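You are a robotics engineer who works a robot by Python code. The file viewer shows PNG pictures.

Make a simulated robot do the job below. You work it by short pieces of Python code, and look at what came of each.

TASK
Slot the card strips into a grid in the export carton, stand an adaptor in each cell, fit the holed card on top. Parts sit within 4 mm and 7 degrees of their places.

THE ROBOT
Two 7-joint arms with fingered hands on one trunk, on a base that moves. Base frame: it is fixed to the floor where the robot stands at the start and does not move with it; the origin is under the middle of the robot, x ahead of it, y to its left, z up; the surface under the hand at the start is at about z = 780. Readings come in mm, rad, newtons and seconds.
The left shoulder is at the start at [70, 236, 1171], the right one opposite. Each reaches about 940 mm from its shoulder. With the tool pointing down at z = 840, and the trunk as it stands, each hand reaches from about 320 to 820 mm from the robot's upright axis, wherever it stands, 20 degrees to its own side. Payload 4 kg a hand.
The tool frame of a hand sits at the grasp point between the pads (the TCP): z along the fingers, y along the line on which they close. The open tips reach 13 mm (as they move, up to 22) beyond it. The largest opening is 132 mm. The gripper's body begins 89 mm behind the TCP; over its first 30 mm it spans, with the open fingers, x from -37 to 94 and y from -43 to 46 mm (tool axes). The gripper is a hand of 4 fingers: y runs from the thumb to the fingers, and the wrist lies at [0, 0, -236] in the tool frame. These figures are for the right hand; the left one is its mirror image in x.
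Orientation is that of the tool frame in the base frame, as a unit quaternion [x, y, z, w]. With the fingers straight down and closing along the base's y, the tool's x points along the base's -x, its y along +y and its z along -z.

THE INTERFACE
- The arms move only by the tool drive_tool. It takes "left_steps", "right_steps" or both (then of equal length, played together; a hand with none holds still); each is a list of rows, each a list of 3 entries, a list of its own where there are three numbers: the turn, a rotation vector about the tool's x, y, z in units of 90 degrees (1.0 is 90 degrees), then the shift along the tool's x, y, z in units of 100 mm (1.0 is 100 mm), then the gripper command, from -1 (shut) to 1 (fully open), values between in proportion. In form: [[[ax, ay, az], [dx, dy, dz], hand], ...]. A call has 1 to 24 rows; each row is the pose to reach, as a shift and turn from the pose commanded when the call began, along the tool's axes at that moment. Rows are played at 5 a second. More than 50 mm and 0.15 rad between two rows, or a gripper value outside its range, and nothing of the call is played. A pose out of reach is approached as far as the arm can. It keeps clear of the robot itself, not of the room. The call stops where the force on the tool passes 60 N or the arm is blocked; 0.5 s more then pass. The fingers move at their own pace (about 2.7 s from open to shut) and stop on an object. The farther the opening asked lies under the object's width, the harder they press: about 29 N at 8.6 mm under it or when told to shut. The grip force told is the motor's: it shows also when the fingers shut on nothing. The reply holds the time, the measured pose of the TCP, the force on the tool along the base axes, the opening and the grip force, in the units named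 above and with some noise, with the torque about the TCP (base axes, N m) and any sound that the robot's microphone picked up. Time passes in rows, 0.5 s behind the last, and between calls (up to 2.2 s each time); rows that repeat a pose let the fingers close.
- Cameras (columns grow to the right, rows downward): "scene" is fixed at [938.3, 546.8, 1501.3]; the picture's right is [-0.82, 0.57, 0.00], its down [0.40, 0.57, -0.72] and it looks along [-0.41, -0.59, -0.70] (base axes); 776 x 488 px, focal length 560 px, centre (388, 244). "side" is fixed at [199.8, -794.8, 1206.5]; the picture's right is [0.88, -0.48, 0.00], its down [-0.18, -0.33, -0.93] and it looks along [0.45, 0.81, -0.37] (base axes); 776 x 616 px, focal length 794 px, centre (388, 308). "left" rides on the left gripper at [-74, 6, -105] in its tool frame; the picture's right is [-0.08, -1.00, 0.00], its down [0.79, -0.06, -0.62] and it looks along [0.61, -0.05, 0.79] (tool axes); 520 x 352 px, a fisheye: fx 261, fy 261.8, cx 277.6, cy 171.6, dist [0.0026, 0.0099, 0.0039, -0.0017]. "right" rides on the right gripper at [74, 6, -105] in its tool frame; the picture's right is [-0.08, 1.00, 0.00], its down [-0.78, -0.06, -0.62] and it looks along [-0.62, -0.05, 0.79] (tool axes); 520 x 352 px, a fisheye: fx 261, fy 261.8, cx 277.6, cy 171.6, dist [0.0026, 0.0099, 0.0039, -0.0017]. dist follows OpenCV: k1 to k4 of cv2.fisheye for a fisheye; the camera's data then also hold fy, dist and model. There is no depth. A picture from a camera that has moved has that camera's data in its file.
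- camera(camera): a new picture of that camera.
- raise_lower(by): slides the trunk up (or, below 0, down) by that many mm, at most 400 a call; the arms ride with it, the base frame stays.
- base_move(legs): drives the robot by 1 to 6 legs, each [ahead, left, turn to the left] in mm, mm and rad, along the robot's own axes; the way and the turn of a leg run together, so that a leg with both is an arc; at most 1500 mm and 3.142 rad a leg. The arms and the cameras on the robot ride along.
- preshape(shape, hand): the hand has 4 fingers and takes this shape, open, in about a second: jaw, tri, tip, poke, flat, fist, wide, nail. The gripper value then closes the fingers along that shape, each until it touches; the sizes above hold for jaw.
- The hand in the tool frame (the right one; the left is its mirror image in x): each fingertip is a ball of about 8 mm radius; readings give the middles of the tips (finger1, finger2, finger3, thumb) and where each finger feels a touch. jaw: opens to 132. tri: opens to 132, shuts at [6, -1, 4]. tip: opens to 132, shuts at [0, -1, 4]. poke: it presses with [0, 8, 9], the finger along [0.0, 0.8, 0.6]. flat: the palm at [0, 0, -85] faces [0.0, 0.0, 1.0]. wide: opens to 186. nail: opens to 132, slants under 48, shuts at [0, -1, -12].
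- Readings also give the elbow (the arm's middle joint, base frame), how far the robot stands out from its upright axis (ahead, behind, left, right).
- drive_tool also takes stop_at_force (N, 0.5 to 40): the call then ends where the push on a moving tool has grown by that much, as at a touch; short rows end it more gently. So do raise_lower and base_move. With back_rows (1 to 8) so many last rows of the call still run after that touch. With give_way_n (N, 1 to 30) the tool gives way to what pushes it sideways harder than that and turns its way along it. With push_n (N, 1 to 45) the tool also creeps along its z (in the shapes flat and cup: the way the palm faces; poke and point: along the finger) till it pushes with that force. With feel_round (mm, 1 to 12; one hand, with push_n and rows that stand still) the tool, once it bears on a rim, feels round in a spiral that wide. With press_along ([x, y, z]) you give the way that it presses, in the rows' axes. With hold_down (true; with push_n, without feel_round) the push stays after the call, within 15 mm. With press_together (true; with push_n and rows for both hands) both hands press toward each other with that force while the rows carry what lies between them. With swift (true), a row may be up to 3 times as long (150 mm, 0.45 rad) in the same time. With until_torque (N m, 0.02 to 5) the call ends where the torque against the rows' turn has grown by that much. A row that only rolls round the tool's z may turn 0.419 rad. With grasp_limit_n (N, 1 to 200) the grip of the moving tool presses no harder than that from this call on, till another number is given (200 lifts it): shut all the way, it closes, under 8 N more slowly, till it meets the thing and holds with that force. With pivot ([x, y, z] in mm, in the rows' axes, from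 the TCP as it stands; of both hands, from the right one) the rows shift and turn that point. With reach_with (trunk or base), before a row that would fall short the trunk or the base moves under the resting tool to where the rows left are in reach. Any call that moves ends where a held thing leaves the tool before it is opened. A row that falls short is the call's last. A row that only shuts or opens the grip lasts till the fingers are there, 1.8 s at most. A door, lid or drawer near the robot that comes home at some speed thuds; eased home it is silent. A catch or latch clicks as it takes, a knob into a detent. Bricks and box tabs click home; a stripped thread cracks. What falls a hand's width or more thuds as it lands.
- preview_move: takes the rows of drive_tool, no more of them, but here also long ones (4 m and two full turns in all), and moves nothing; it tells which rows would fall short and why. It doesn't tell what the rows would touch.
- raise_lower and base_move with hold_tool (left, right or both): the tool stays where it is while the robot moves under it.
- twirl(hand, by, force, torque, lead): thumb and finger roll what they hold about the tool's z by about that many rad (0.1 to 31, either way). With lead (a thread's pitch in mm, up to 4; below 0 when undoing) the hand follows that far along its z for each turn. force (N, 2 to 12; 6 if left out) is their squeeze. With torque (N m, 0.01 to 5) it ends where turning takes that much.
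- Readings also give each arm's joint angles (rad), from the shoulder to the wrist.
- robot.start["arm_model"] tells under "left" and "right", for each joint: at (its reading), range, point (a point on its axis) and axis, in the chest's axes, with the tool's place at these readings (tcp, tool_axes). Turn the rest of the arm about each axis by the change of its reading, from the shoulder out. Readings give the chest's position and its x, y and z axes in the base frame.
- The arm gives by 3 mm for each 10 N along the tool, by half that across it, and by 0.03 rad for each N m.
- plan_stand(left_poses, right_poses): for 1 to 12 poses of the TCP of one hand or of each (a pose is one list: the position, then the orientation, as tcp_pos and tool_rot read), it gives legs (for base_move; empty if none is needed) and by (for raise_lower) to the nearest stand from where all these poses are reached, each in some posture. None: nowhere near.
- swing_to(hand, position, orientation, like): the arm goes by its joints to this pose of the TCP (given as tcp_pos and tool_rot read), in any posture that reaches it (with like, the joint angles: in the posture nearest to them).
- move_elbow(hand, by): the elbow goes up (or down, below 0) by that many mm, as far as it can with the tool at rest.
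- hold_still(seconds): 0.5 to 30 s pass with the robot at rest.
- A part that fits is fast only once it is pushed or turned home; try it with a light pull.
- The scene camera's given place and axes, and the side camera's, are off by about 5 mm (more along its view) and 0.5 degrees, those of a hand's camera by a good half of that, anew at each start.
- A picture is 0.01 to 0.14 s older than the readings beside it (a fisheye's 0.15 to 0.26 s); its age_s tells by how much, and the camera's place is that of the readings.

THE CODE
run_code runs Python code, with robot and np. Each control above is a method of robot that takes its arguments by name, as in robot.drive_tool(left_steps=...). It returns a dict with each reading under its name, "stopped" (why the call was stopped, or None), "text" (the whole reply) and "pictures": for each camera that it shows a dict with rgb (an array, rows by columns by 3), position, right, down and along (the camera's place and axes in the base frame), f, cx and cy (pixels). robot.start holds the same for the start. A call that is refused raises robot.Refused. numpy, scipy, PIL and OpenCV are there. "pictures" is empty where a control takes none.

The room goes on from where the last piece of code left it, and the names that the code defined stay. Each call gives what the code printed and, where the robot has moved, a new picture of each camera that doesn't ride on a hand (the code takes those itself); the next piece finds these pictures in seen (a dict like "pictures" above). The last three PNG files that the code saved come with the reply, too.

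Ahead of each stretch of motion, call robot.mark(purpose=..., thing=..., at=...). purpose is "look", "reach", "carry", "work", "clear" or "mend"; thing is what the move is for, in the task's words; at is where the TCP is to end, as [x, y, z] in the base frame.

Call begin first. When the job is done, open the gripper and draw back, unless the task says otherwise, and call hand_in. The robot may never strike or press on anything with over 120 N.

Request:
begin()

```text
The code runs in /workdir/runs/start0.
clock: 0.0
left_tcp_pos: [432.6, 219.2, 1038.6]
left_tool_rot: [0.0, 1.0, 0.0, 0.0]
left_wrist_force: [-0.7, -0.1, -0.5]
left_ft_torque: [0.0, 0.02, 0.03]
left_opening: 132.0
left_gripper_force: 0.1
left_shape: jaw
left_fingertips: [[-23.6, 74.7, 4.9], [-1.0, 74.4, 4.8], [23.7, 74.2, 4.9], [0.3, -76.1, 3.6]]
left_joint angles: [2.36, 0.784, -1.948, 2.131, -1.461, 0.562, -1.868]
left_elbow: [269.4, 459.6, 1352.9]
right_tcp_pos: [539.7, -149.1, 1097.7]
right_tool_rot: [0.0, 1.0, -0.001, -0.001]
right_wrist_force: [-0.7, 0.9, 0.0]
right_ft_torque: [-0.01, 0.01, 0.0]
right_opening: 131.8
right_gripper_force: 0.1
right_shape: jaw
right_fingertips: [[23.7, 74.1, 5.0], [-0.1, 73.6, 5.3], [-23.3, 74.3, 5.0], [0.8, -75.7, 4.2]]
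right_joint angles: [2.365, 0.391, -2.047, 1.576, -1.461, 0.717, 1.045]
right_elbow: [314.5, -343.8, 1400.0]
trunk travel left (down, up): [-650.0, 290.0]
robot x, y, heading: [3.1, 0.0, -0.005]
stands out: [594.0, 288.0, 537.0, 422.0]
chest position: [4.3, 0.1, 1170.1]
chest axes: [[1.0, 0.0, -0.0034], [0.0, 1.0, -0.0005], [0.0034, 0.0005, 1.0]]
at 0 s; pictures: scene, side
```

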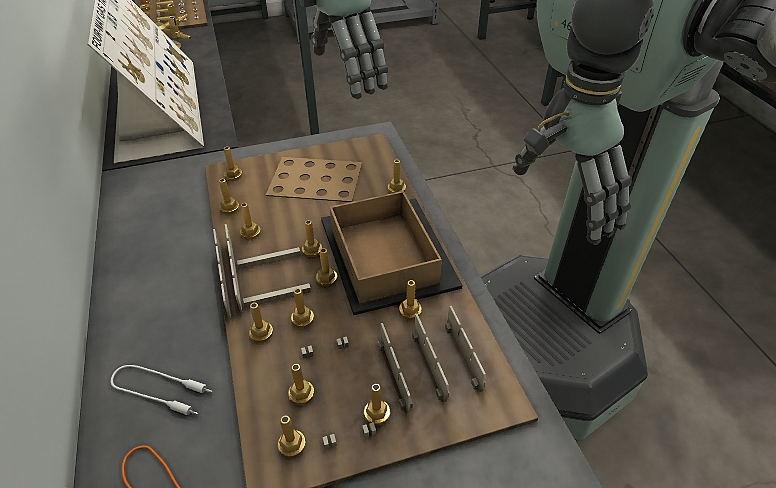

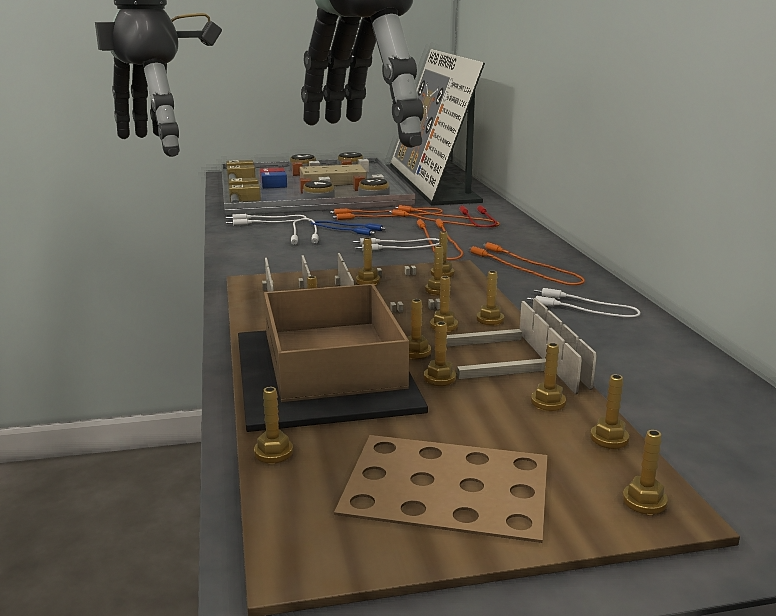

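```python
from PIL import Image
import numpy as np, cv2
print(robot.start.keys())
P={}
for c in ['scene','side','left','right']:
    r=robot.camera(camera=c)
    p=r['pictures'][c]
    P[c]=p
    print(c,{k:v for k,v in p.items() if k!='rgb'},p['rgb'].shape)
def save(rgb,name,box=None,s=2):
    im=Image.fromarray(np.asarray(rgb).astype('uint8'))
    if box: im=im.crop(box)
    im=im.resize((int(im.width*s),int(im.height*s)),Image.BICUBIC)
    im.save(name)
save(P['scene']['rgb'],'a.png',(190,110,560,488),3.5)
save(P['left']['rgb'],'b.png',None,2.5)
save(P['right']['rgb'],'c.png',None,2.5)
print(robot.start['arm_model'])
```

```text
dict_keys(['stopped', 'text', 'clock', 'left_tcp_pos', 'left_tool_rot', 'left_wrist_force', 'left_ft_torque', 'left_opening', 'left_gripper_force', 'left_shape', 'left_fingertips', 'left_joint angles', 'left_elbow', 'right_tcp_pos', 'right_tool_rot', 'right_wrist_force', 'right_ft_torque', 'right_opening', 'right_gripper_force', 'right_shape', 'right_fingertips', 'right_joint angles', 'right_elbow', 'trunk travel left (down, up)', 'robot x, y, heading', 'stands out', 'chest position', 'chest axes', 'pictures', 'arm_model'])
scene {'position': array([ 938.3,  546.8, 1501.3]), 'right': array([-0.822 ,  0.5695,  0.    ]), 'down': array([ 0.3977,  0.574 , -0.7158]), 'along': array([-0.4076, -0.5884, -0.6983]), 'f': 560.2, 'cx': 388.0, 'cy': 244.0, 'age_s': 0.121} (488, 776, 3)
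side {'position': array([ 199.8, -794.8, 1206.5]), 'right': array([ 0.8759, -0.4825,  0.    ]), 'down': array([-0.1791, -0.325 , -0.9286]), 'along': array([ 0.4481,  0.8133, -0.3711]), 'f': 793.7, 'cx': 388.0, 'cy': 308.0, 'age_s': 0.124} (616, 776, 3)
left {'position': array([ 507.6,  225.4, 1144.2]), 'right': array([ 0.0772, -0.997 ,  0.    ]), 'down': array([-0.7846, -0.0607,  0.617 ]), 'along': array([-0.6151, -0.0477, -0.787 ]), 'f': 261.0, 'cx': 277.6, 'cy': 171.6, 'fy': 261.8, 'dist': array([ 0.0026,  0.0099,  0.0039, -0.0017]), 'model': 'fisheye', 'age_s': 0.216} (352, 520, 3)
right {'position': array([ 465.8, -142.9, 1203.1]), 'right': array([ 7.76e-02,  9.97e-01, -5.00e-04]), 'down': array([ 0.7854, -0.0608,  0.616 ]), 'along': array([ 0.6141, -0.0482, -0.7877]), 'f': 261.0, 'cx': 277.6, 'cy': 171.6, 'fy': 261.8, 'dist': array([ 0.0026,  0.0099,  0.0039, -0.0017]), 'model': 'fisheye', 'age_s': 0.205} (352, 520, 3)
{'left': {'at': [2.35881, 0.78418, -1.94726, 2.13157, -1.46102, 0.56217, -1.8682], 'range': [[-1.15192, 2.96706], [-0.40143, 2.56563], [-2.56563, 2.56563], [0.03491, 2.51327], [-1.46608, 1.46608], [-2.00713, 2.00713], [-3.00197, 3.00197]], 'point': [[66.0, 161.7, 0.6], [66.0, 234.9, 0.6], [117.9, 308.5, 53.1], [261.6, 459.5, 182.2], [384.3, 205.8, 173.5], [424.7, 218.1, 107.4], [425.0, 218.2, 52.4]], 'axis': [[0.0, -1.0, -0.0005], [-0.7114, -0.0003, 0.7028], [-0.4976, -0.706, -0.504], [0.4792, 0.2606, -0.8381], [-0.8059, -0.2477, -0.5378], [-0.2931, 0.9561, -0.0011], [-0.0057, -0.0006, 1.0]], 'slides': [False, False, False, False, False, False, False], 'tcp': [426.0, 218.3, -129.0], 'tool_axes': [[-1.0, -0.0002, -0.0057], [-0.0002, 1.0, 0.0006], [0.0057, 0.0006, -1.0]]}, 'right': {'at': [2.36527, 0.3913, -2.04657, 1.57516, -1.46084, 0.7175, 1.04528],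 'range': [[-1.15192, 2.96706], [-0.40143, 2.56563], [-2.56563, 2.56563], [0.03491, 2.51327], [-1.46608, 1.46608], [-2.00713, 2.00713], [-3.00197, 3.00197]], 'point': [[66.0, -162.8, 0.4], [66.0, -236.1, 0.4], [133.3, -275.9, 69.3], [308.0, -342.9, 227.8], [485.7, -124.1, 226.2], [530.7, -150.0, 167.3], [531.0, -150.0, 112.3]], 'axis': [[0.0, -1.0, -0.0005], [0.7158, 0.0003, -0.6983], [0.6455, -0.3818, 0.6615], [-0.5143, 0.4231, 0.746], [0.6479, -0.3781, 0.6612], [0.502, 0.8649, 0.0027], [0.0055, -0.0001, -1.0]], 'slides': [False, False, False, False, False, False, False], 'tcp': [532.0, -150.0, -69.0], 'tool_axes': [[-1.0, 0.0005, -0.0055], [0.0005, 1.0, -0.0001], [0.0055, -0.0001, -1.0]]}}
at 0 s; pictures: a.png, b.png, c.png
```

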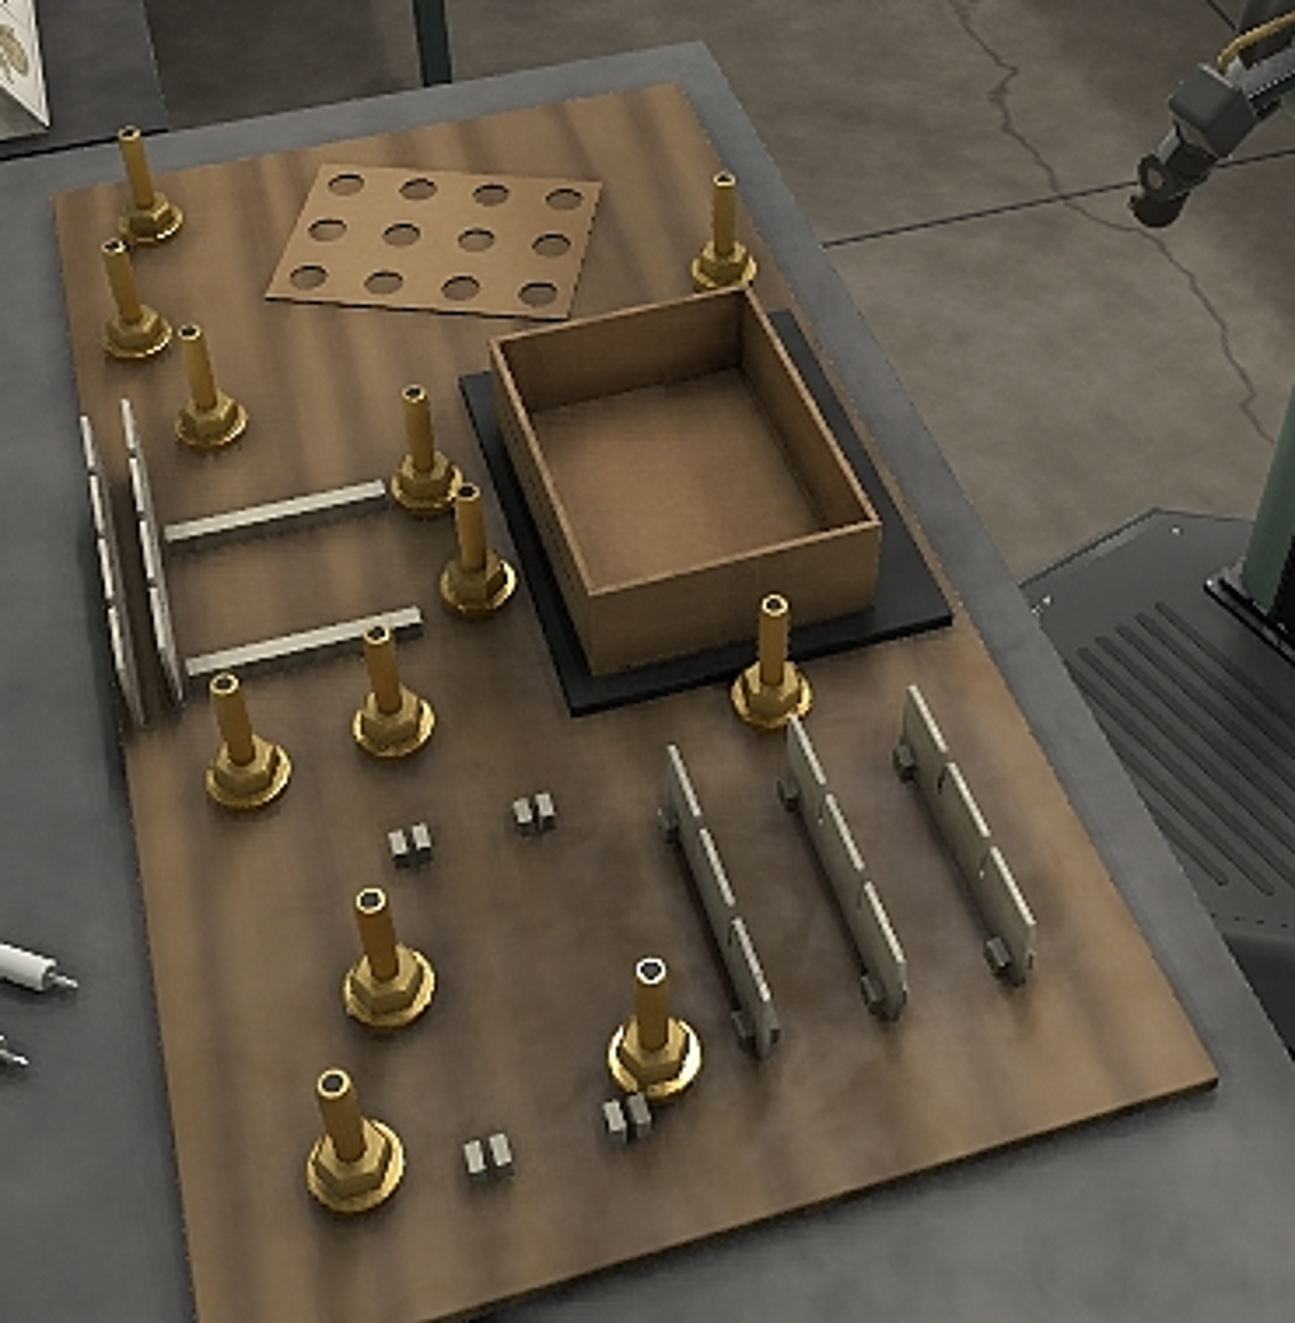

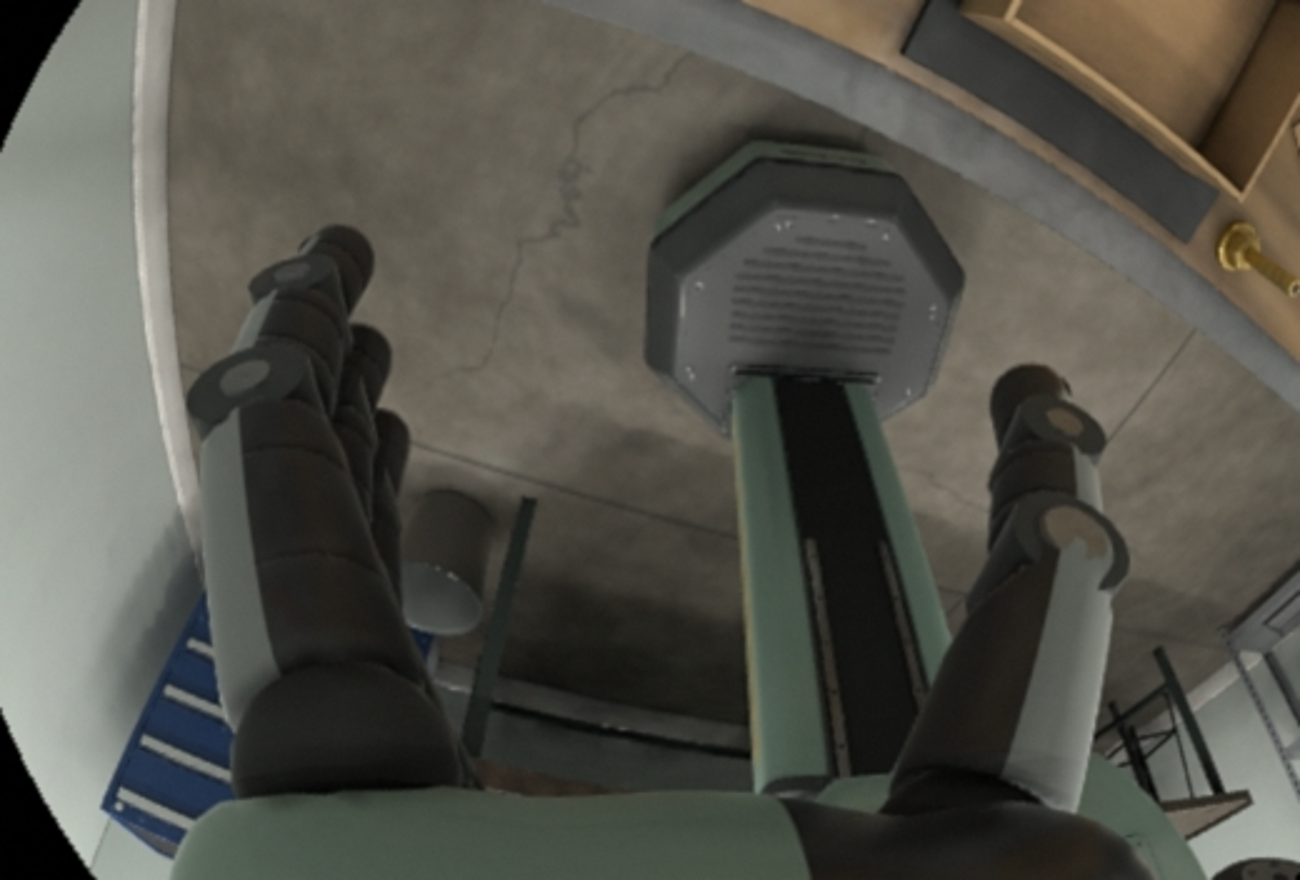

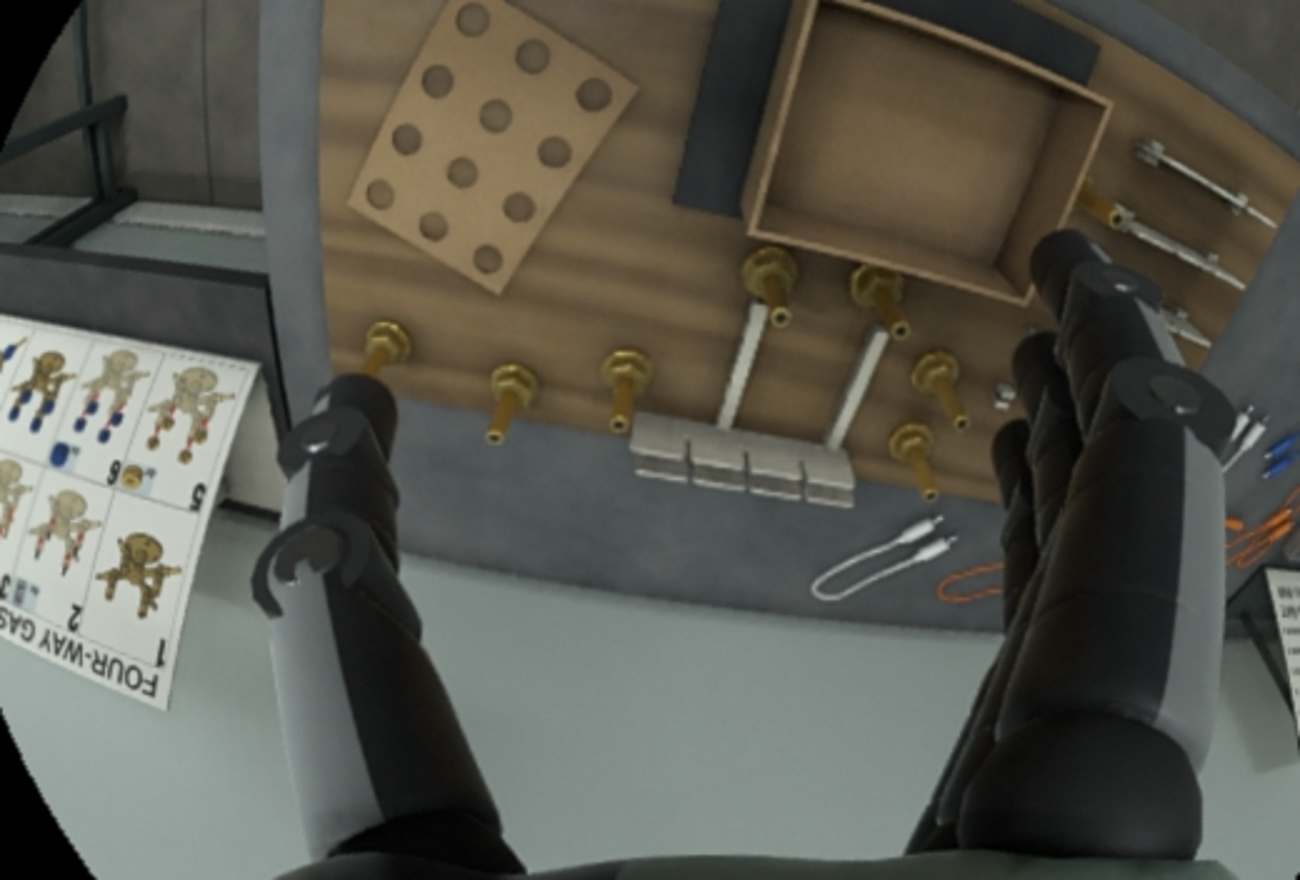

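```python
def avg(c,n=8):
    a=[]
    for i in range(n):
        p=robot.camera(camera=c)['pictures'][c]
        a.append(p['rgb'].astype(float))
    p=dict(p); p['rgb']=np.mean(a,0)
    return p
for c in ['scene','side','left','right']:
    P[c]=avg(c,10)
P0=dict(P)
save(P['side']['rgb'],'a.png',(220,220,480,440),5)
save(P['side']['rgb'],'b.png',(430,260,690,440),5)
save(P['scene']['rgb'],'c.png',(290,290,510,450),6)
```

```text
at 0 s; pictures: a.png, b.png, c.png
```

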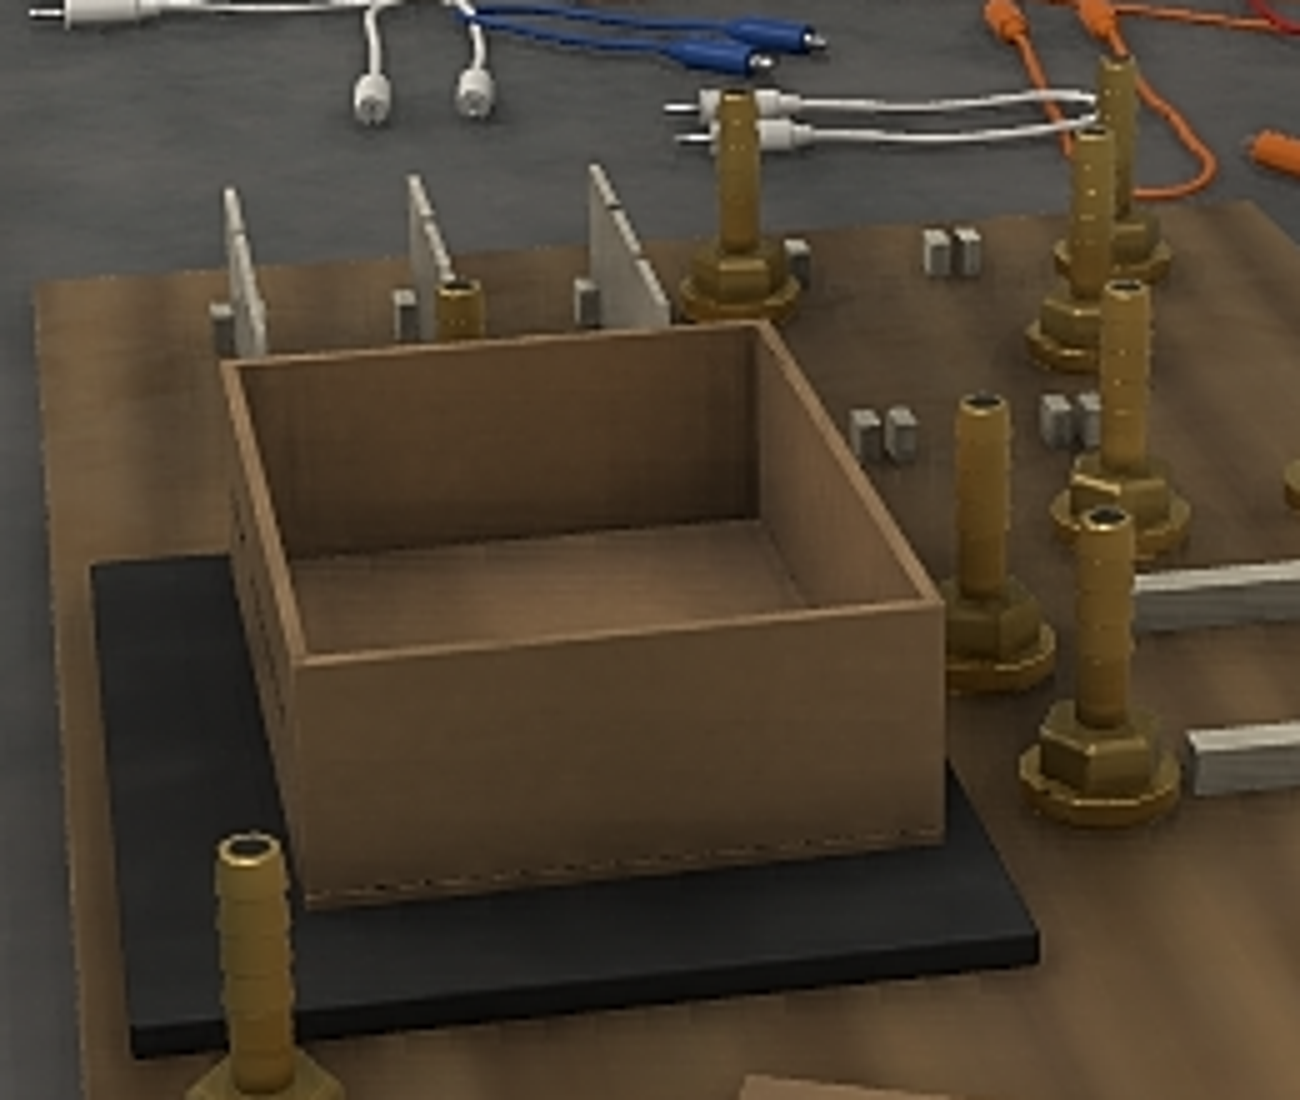

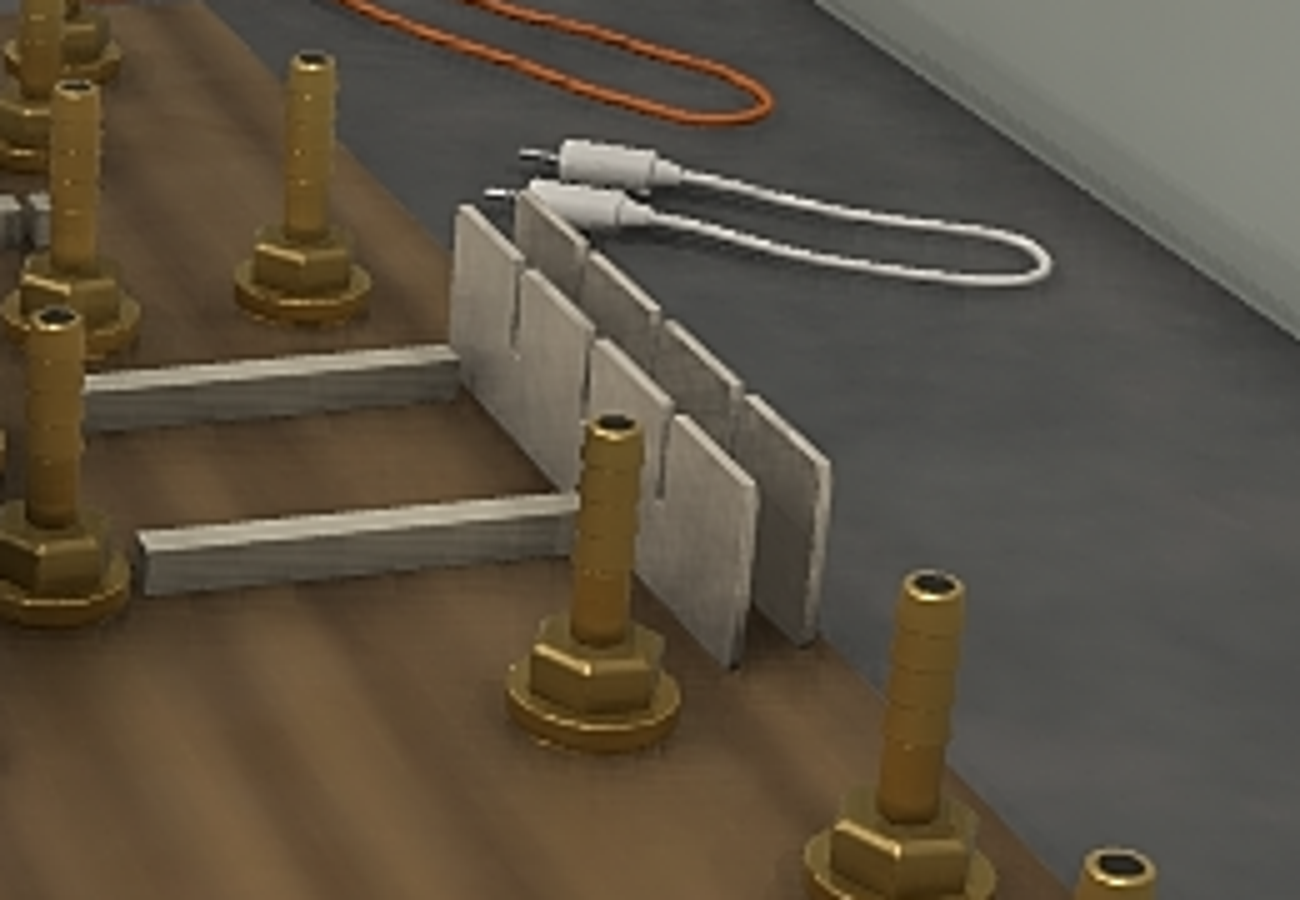

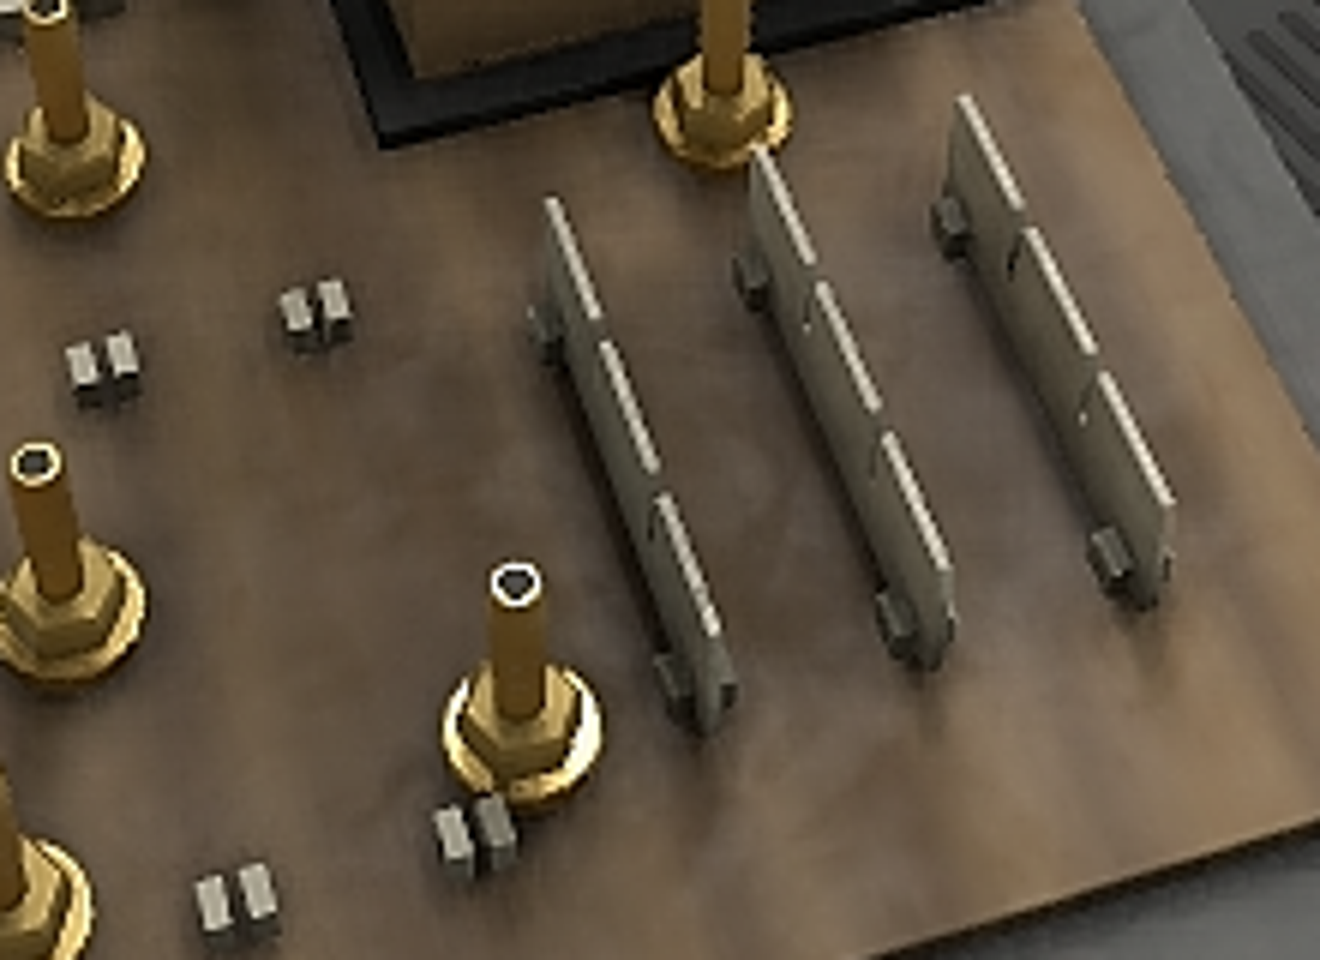

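```python
def zoom(p,name,box,s,gamma=1.0,grid=0,pts=None,norm=False):
    rgb=np.asarray(p['rgb'] if isinstance(p,dict) else p).astype(np.float32)
    x0,y0,x1,y1=box
    W,H=int((x1-x0)*s),int((y1-y0)*s)
    # output pixel (i) -> source pixel centre coords x0+(i+.5)/s-.5
    M=np.array([[1/s,0,x0+0.5/s-0.5],[0,1/s,y0+0.5/s-0.5]])
    im=cv2.warpAffine(rgb,M,(W,H),flags=cv2.INTER_CUBIC|cv2.WARP_INVERSE_MAP)
    im=np.clip(im,0,255)
    if norm:
        lo,hi=np.percentile(im,0.5),np.percentile(im,99.8); im=np.clip((im-lo)/(hi-lo),0,1)*255
    im=(255*(im/255)**gamma).astype('uint8').copy()
    if grid:
        for x in range((x0//grid+1)*grid,x1,grid):
            X=int((x-x0)*s); cv2.line(im,(X,0),(X,8),(0,255,255),1); cv2.putText(im,str(x),(X-12,22),0,0.4,(0,255,255),1)
        for y in range((y0//grid+1)*grid,y1,grid):
            Y=int((y-y0)*s); cv2.line(im,(0,Y),(8,Y),(0,255,255),1); cv2.putText(im,str(y),(10,Y+4),0,0.4,(0,255,255),1)
    if pts is not None:
        for q in pts:
            X,Y=int(round((q[0]-x0)*s)),int(round((q[1]-y0)*s))
            cv2.drawMarker(im,(X,Y),(255,0,0),cv2.MARKER_CROSS,7,1)
    if name: Image.fromarray(im).save(name)
    return im
zoom(P['scene'],'a.png',(370,295,500,420),10,0.7,10)
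zoom(P['scene'],'b.png',(200,215,320,330),10,0.7,10)
zoom(P['right'],'c.png',(400,20,520,150),9,0.8,10)
```

```text
at 0 s; pictures: a.png, b.png, c.png
```

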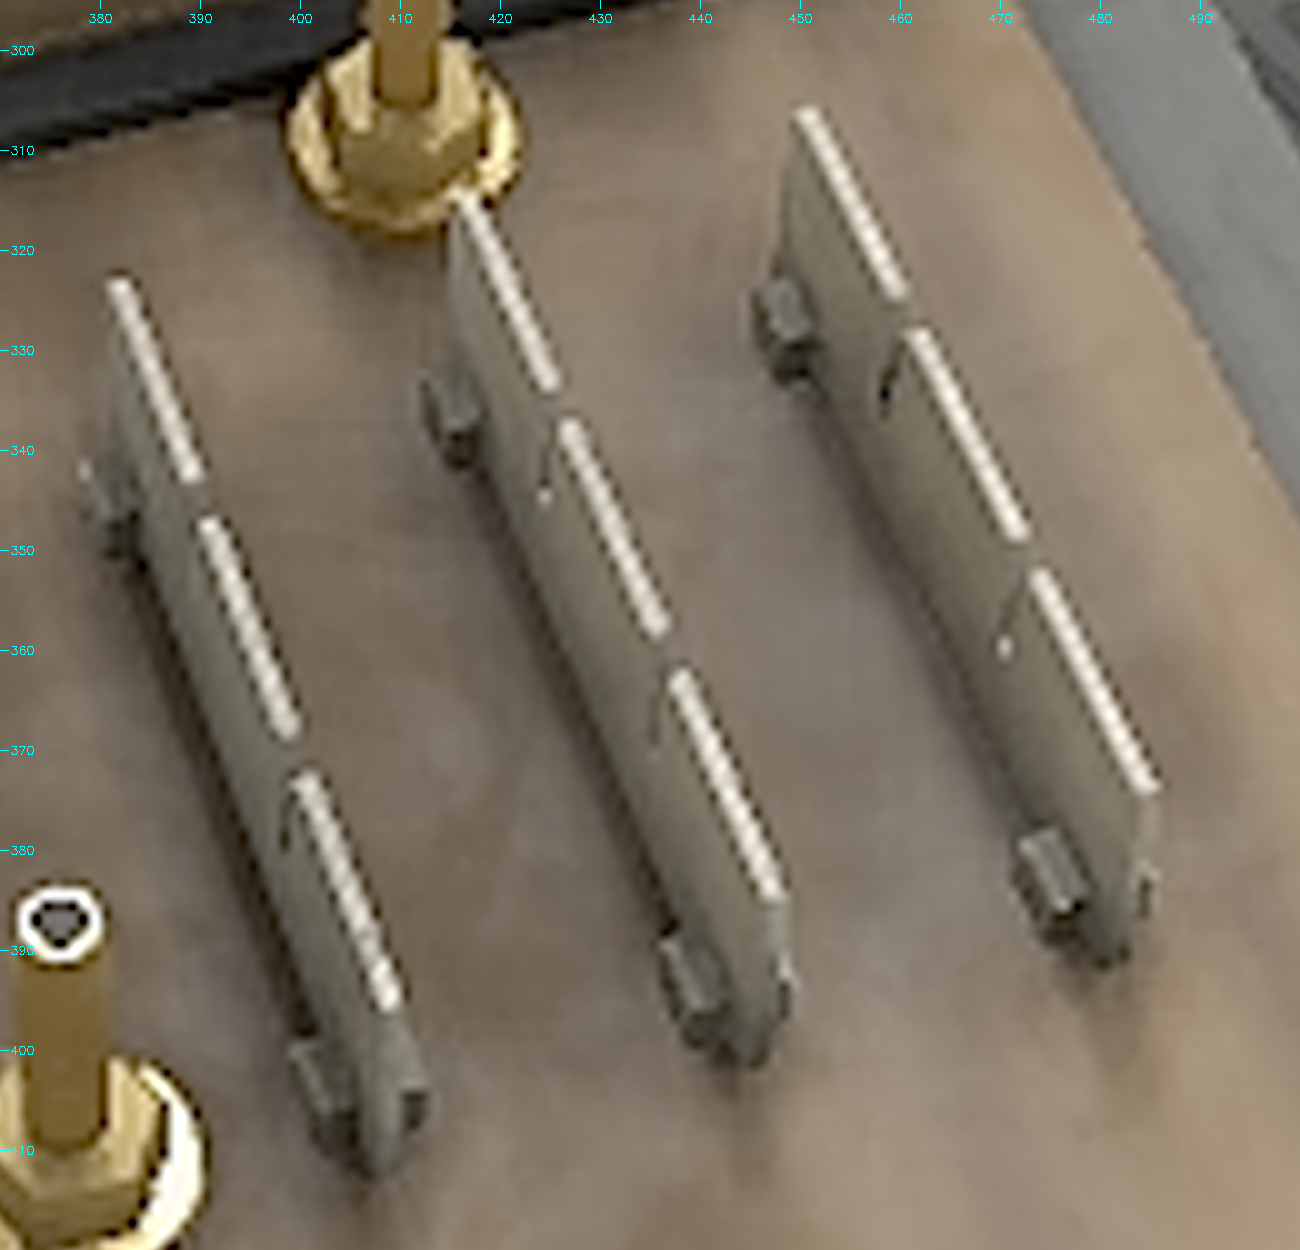

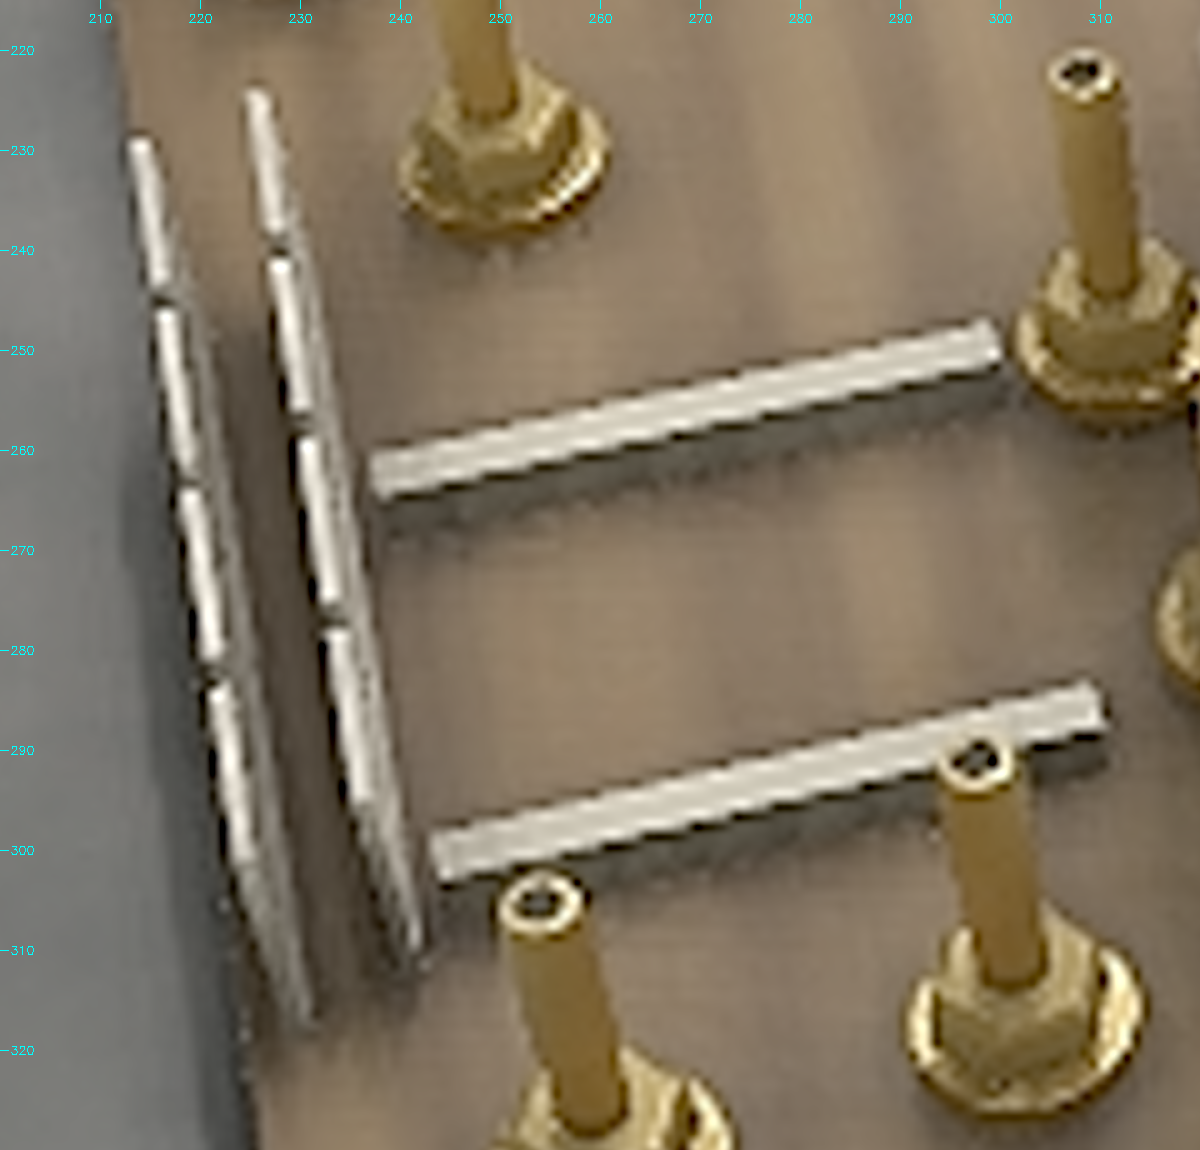

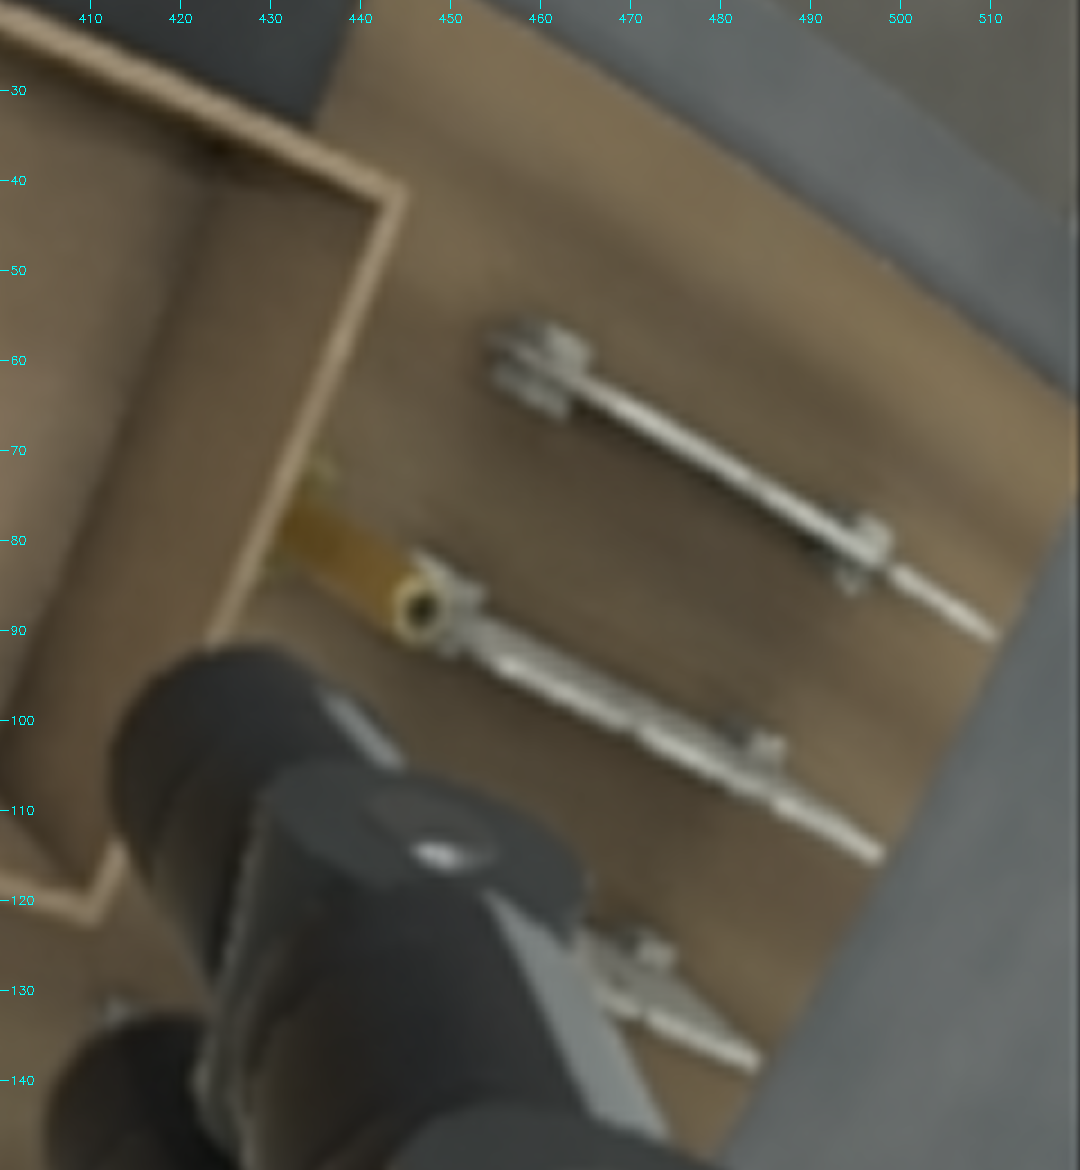

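```python
zoom(P['scene'],'a.png',(310,180,475,325),8,0.7,10)
zoom(P['side'],'b.png',(230,275,440,440),6,0.7,10)
zoom(P['right'],'c.png',(260,0,460,150),6.5,0.8,10)
```

```text
at 0 s; pictures: a.png, b.png, c.png
```

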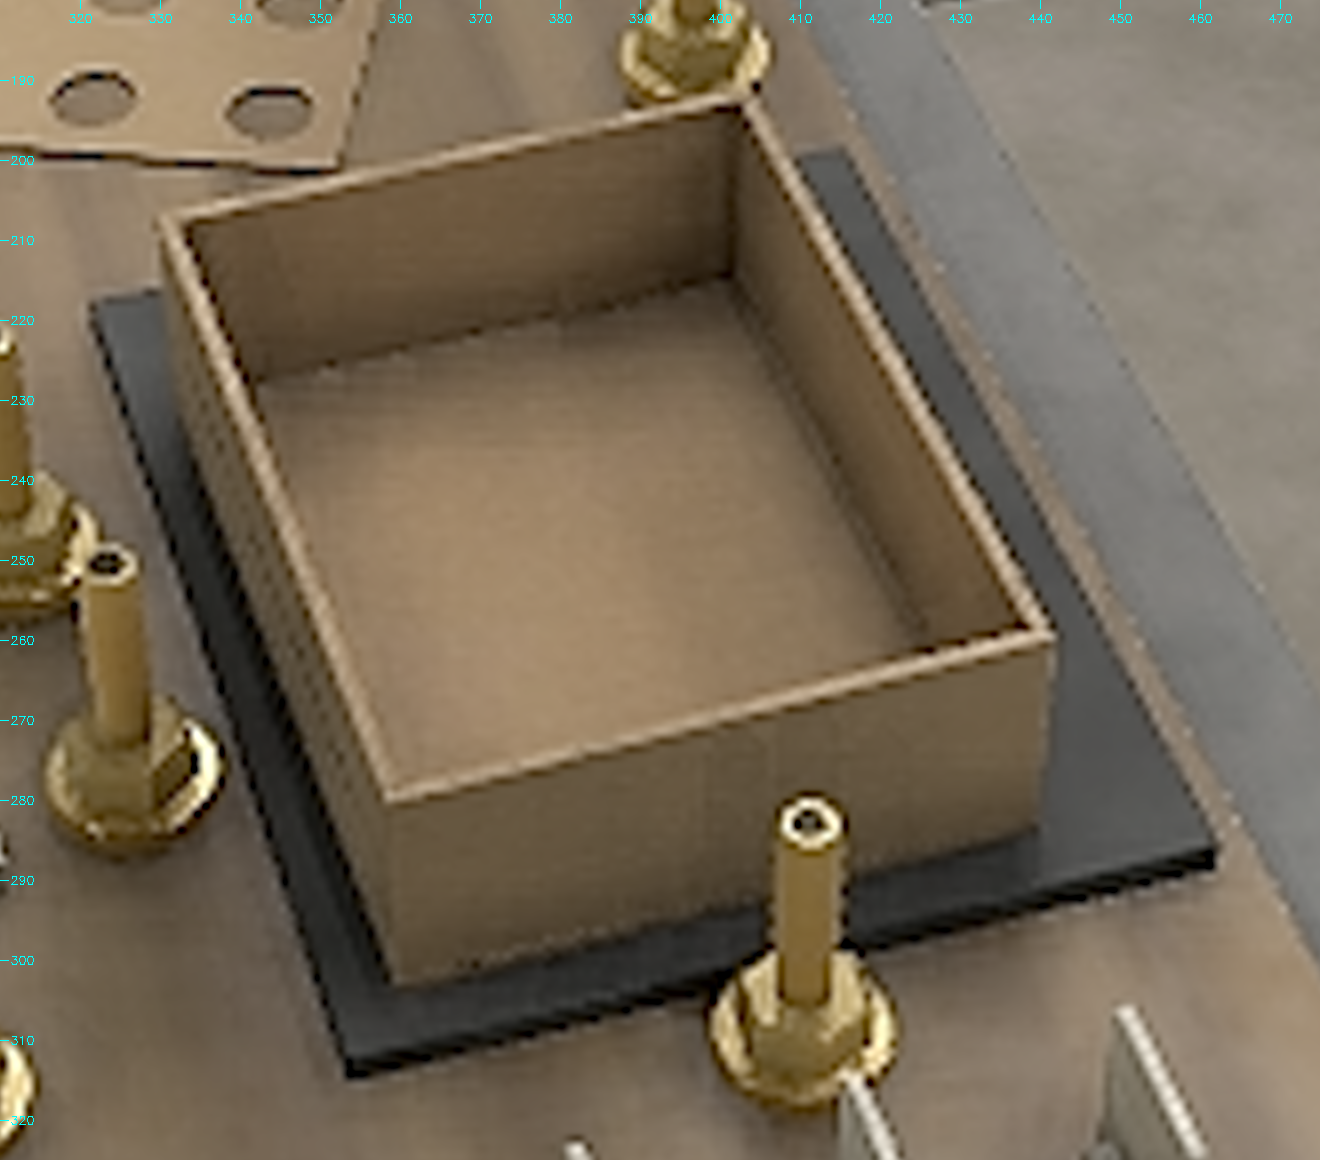

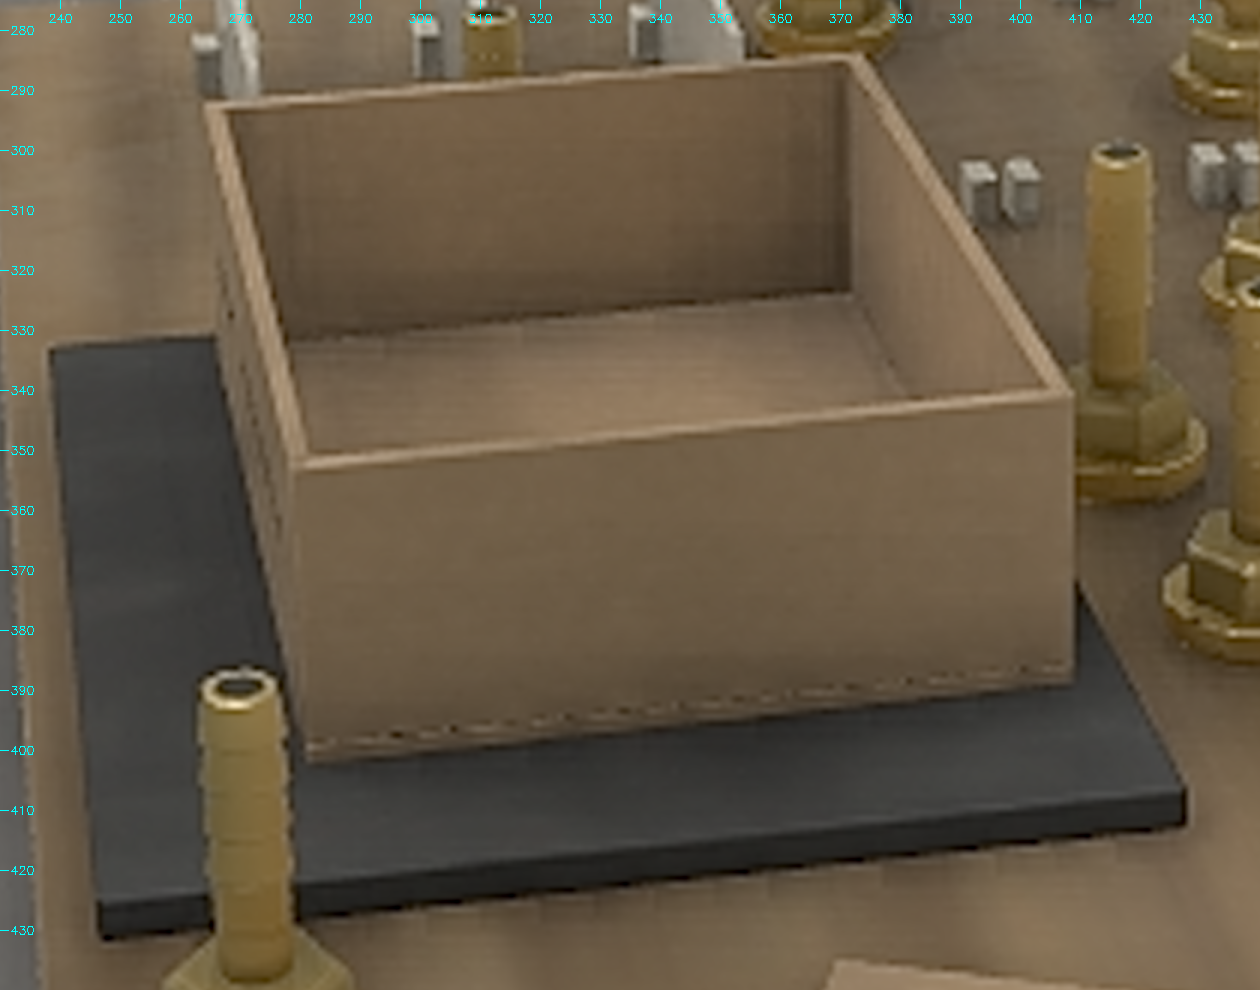

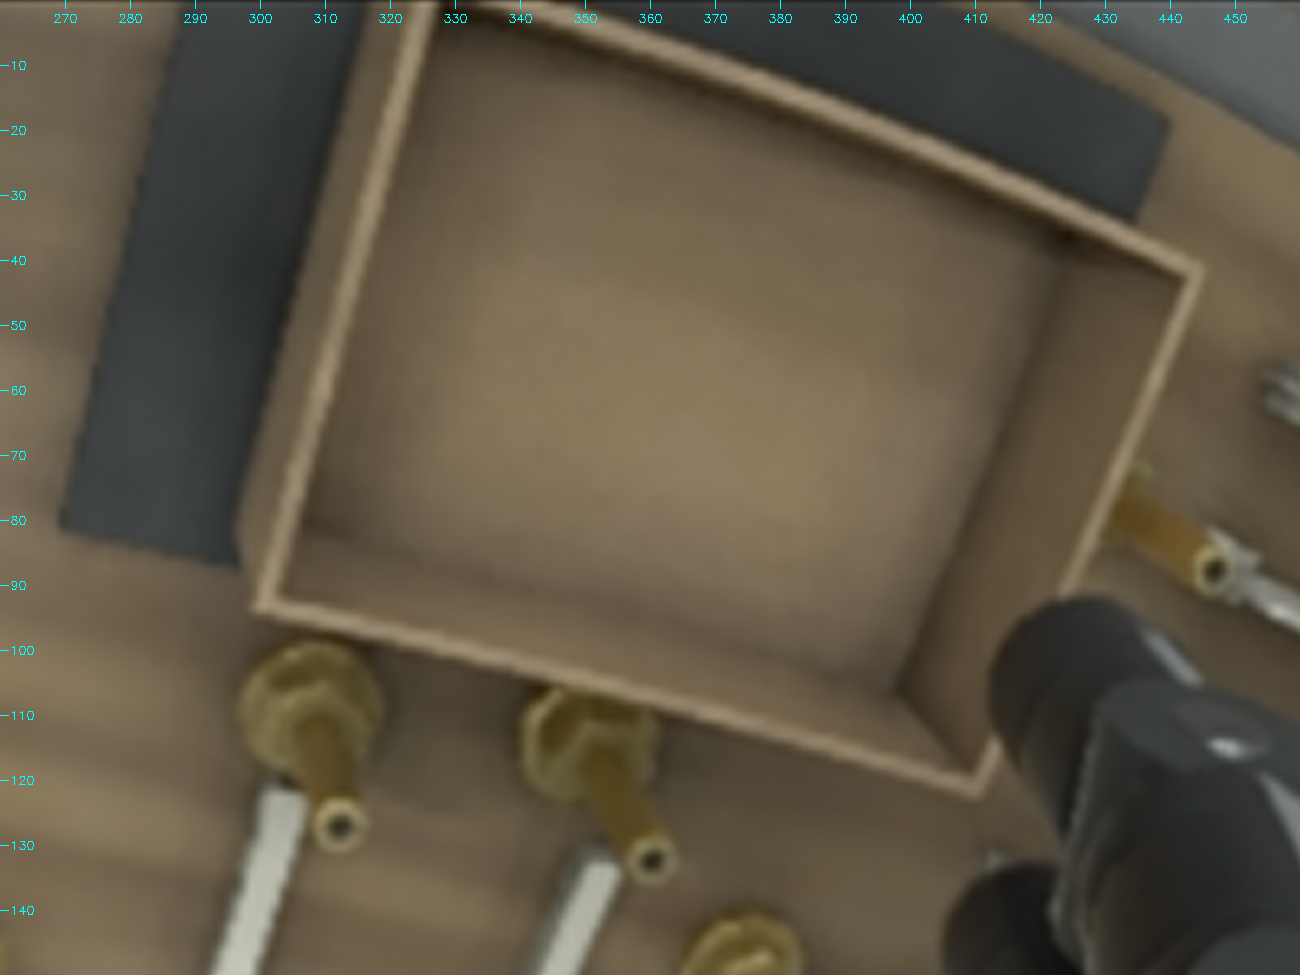

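```python
from scipy.spatial.transform import Rotation as Rot
from scipy.optimize import least_squares
def camR(p): 
    M=np.array([p['right'],p['down'],p['along']],float)
    U,_,Vt=np.linalg.svd(M); return U@Vt
def proj(p,X):
    X=np.atleast_2d(np.array(X,float)); c=(X-p['position'])@camR(p).T
    if p.get('model')=='fisheye':
        r=np.hypot(c[:,0],c[:,1]); th=np.arctan2(r,c[:,2]); k=p['dist']
        td=th*(1+k[0]*th**2+k[1]*th**4+k[2]*th**6+k[3]*th**8)
        s=td/np.maximum(r,1e-9)
        return np.stack([p['f']*c[:,0]*s+p['cx']+0.5,p['fy']*c[:,1]*s+p['cy']+0.5],1)
    return np.stack([p['f']*c[:,0]/c[:,2]+p['cx'],p['f']*c[:,1]/c[:,2]+p['cy']],1)
def ray(p,uv):
    u,v=uv
    if p.get('model')=='fisheye':
        a=(u-0.5-p['cx'])/p['f']; b=(v-0.5-p['cy'])/p['fy']; td=np.hypot(a,b); th=td; k=p['dist']
        for i in range(12): th=td/(1+k[0]*th**2+k[1]*th**4+k[2]*th**6+k[3]*th**8)
        d=np.array([a/max(td,1e-9)*np.sin(th),b/max(td,1e-9)*np.sin(th),np.cos(th)])
    else:
        d=np.array([(u-p['cx'])/p['f'],(v-p['cy'])/p['f'],1.])
    d=camR(p).T@d; return d/np.linalg.norm(d)
def onz(p,uv,z):
    d=ray(p,uv); return p['position']+d*(z-p['position'][2])/d[2]
def tri(obs):
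    A=np.zeros((3,3));b=np.zeros(3)
    for p,uv in obs:
        d=ray(p,uv);M=np.eye(3)-np.outer(d,d);A+=M;b+=M@p['position']
    X=np.linalg.solve(A,b)
    return X,[np.round(proj(p,X)[0]-uv,1) for p,uv in obs]
np.set_printoptions(precision=2,suppress=True,linewidth=150)
zoom(P['scene'],'a.png',(200,135,420,245),6,0.7,10)
zoom(P['side'],'b.png',(320,330,700,560),3.5,0.7,10)
zoom(P['right'],'c.png',(125,0,390,210),5,0.8,10)
```

```text
at 0 s; pictures: a.png, b.png, c.png
```

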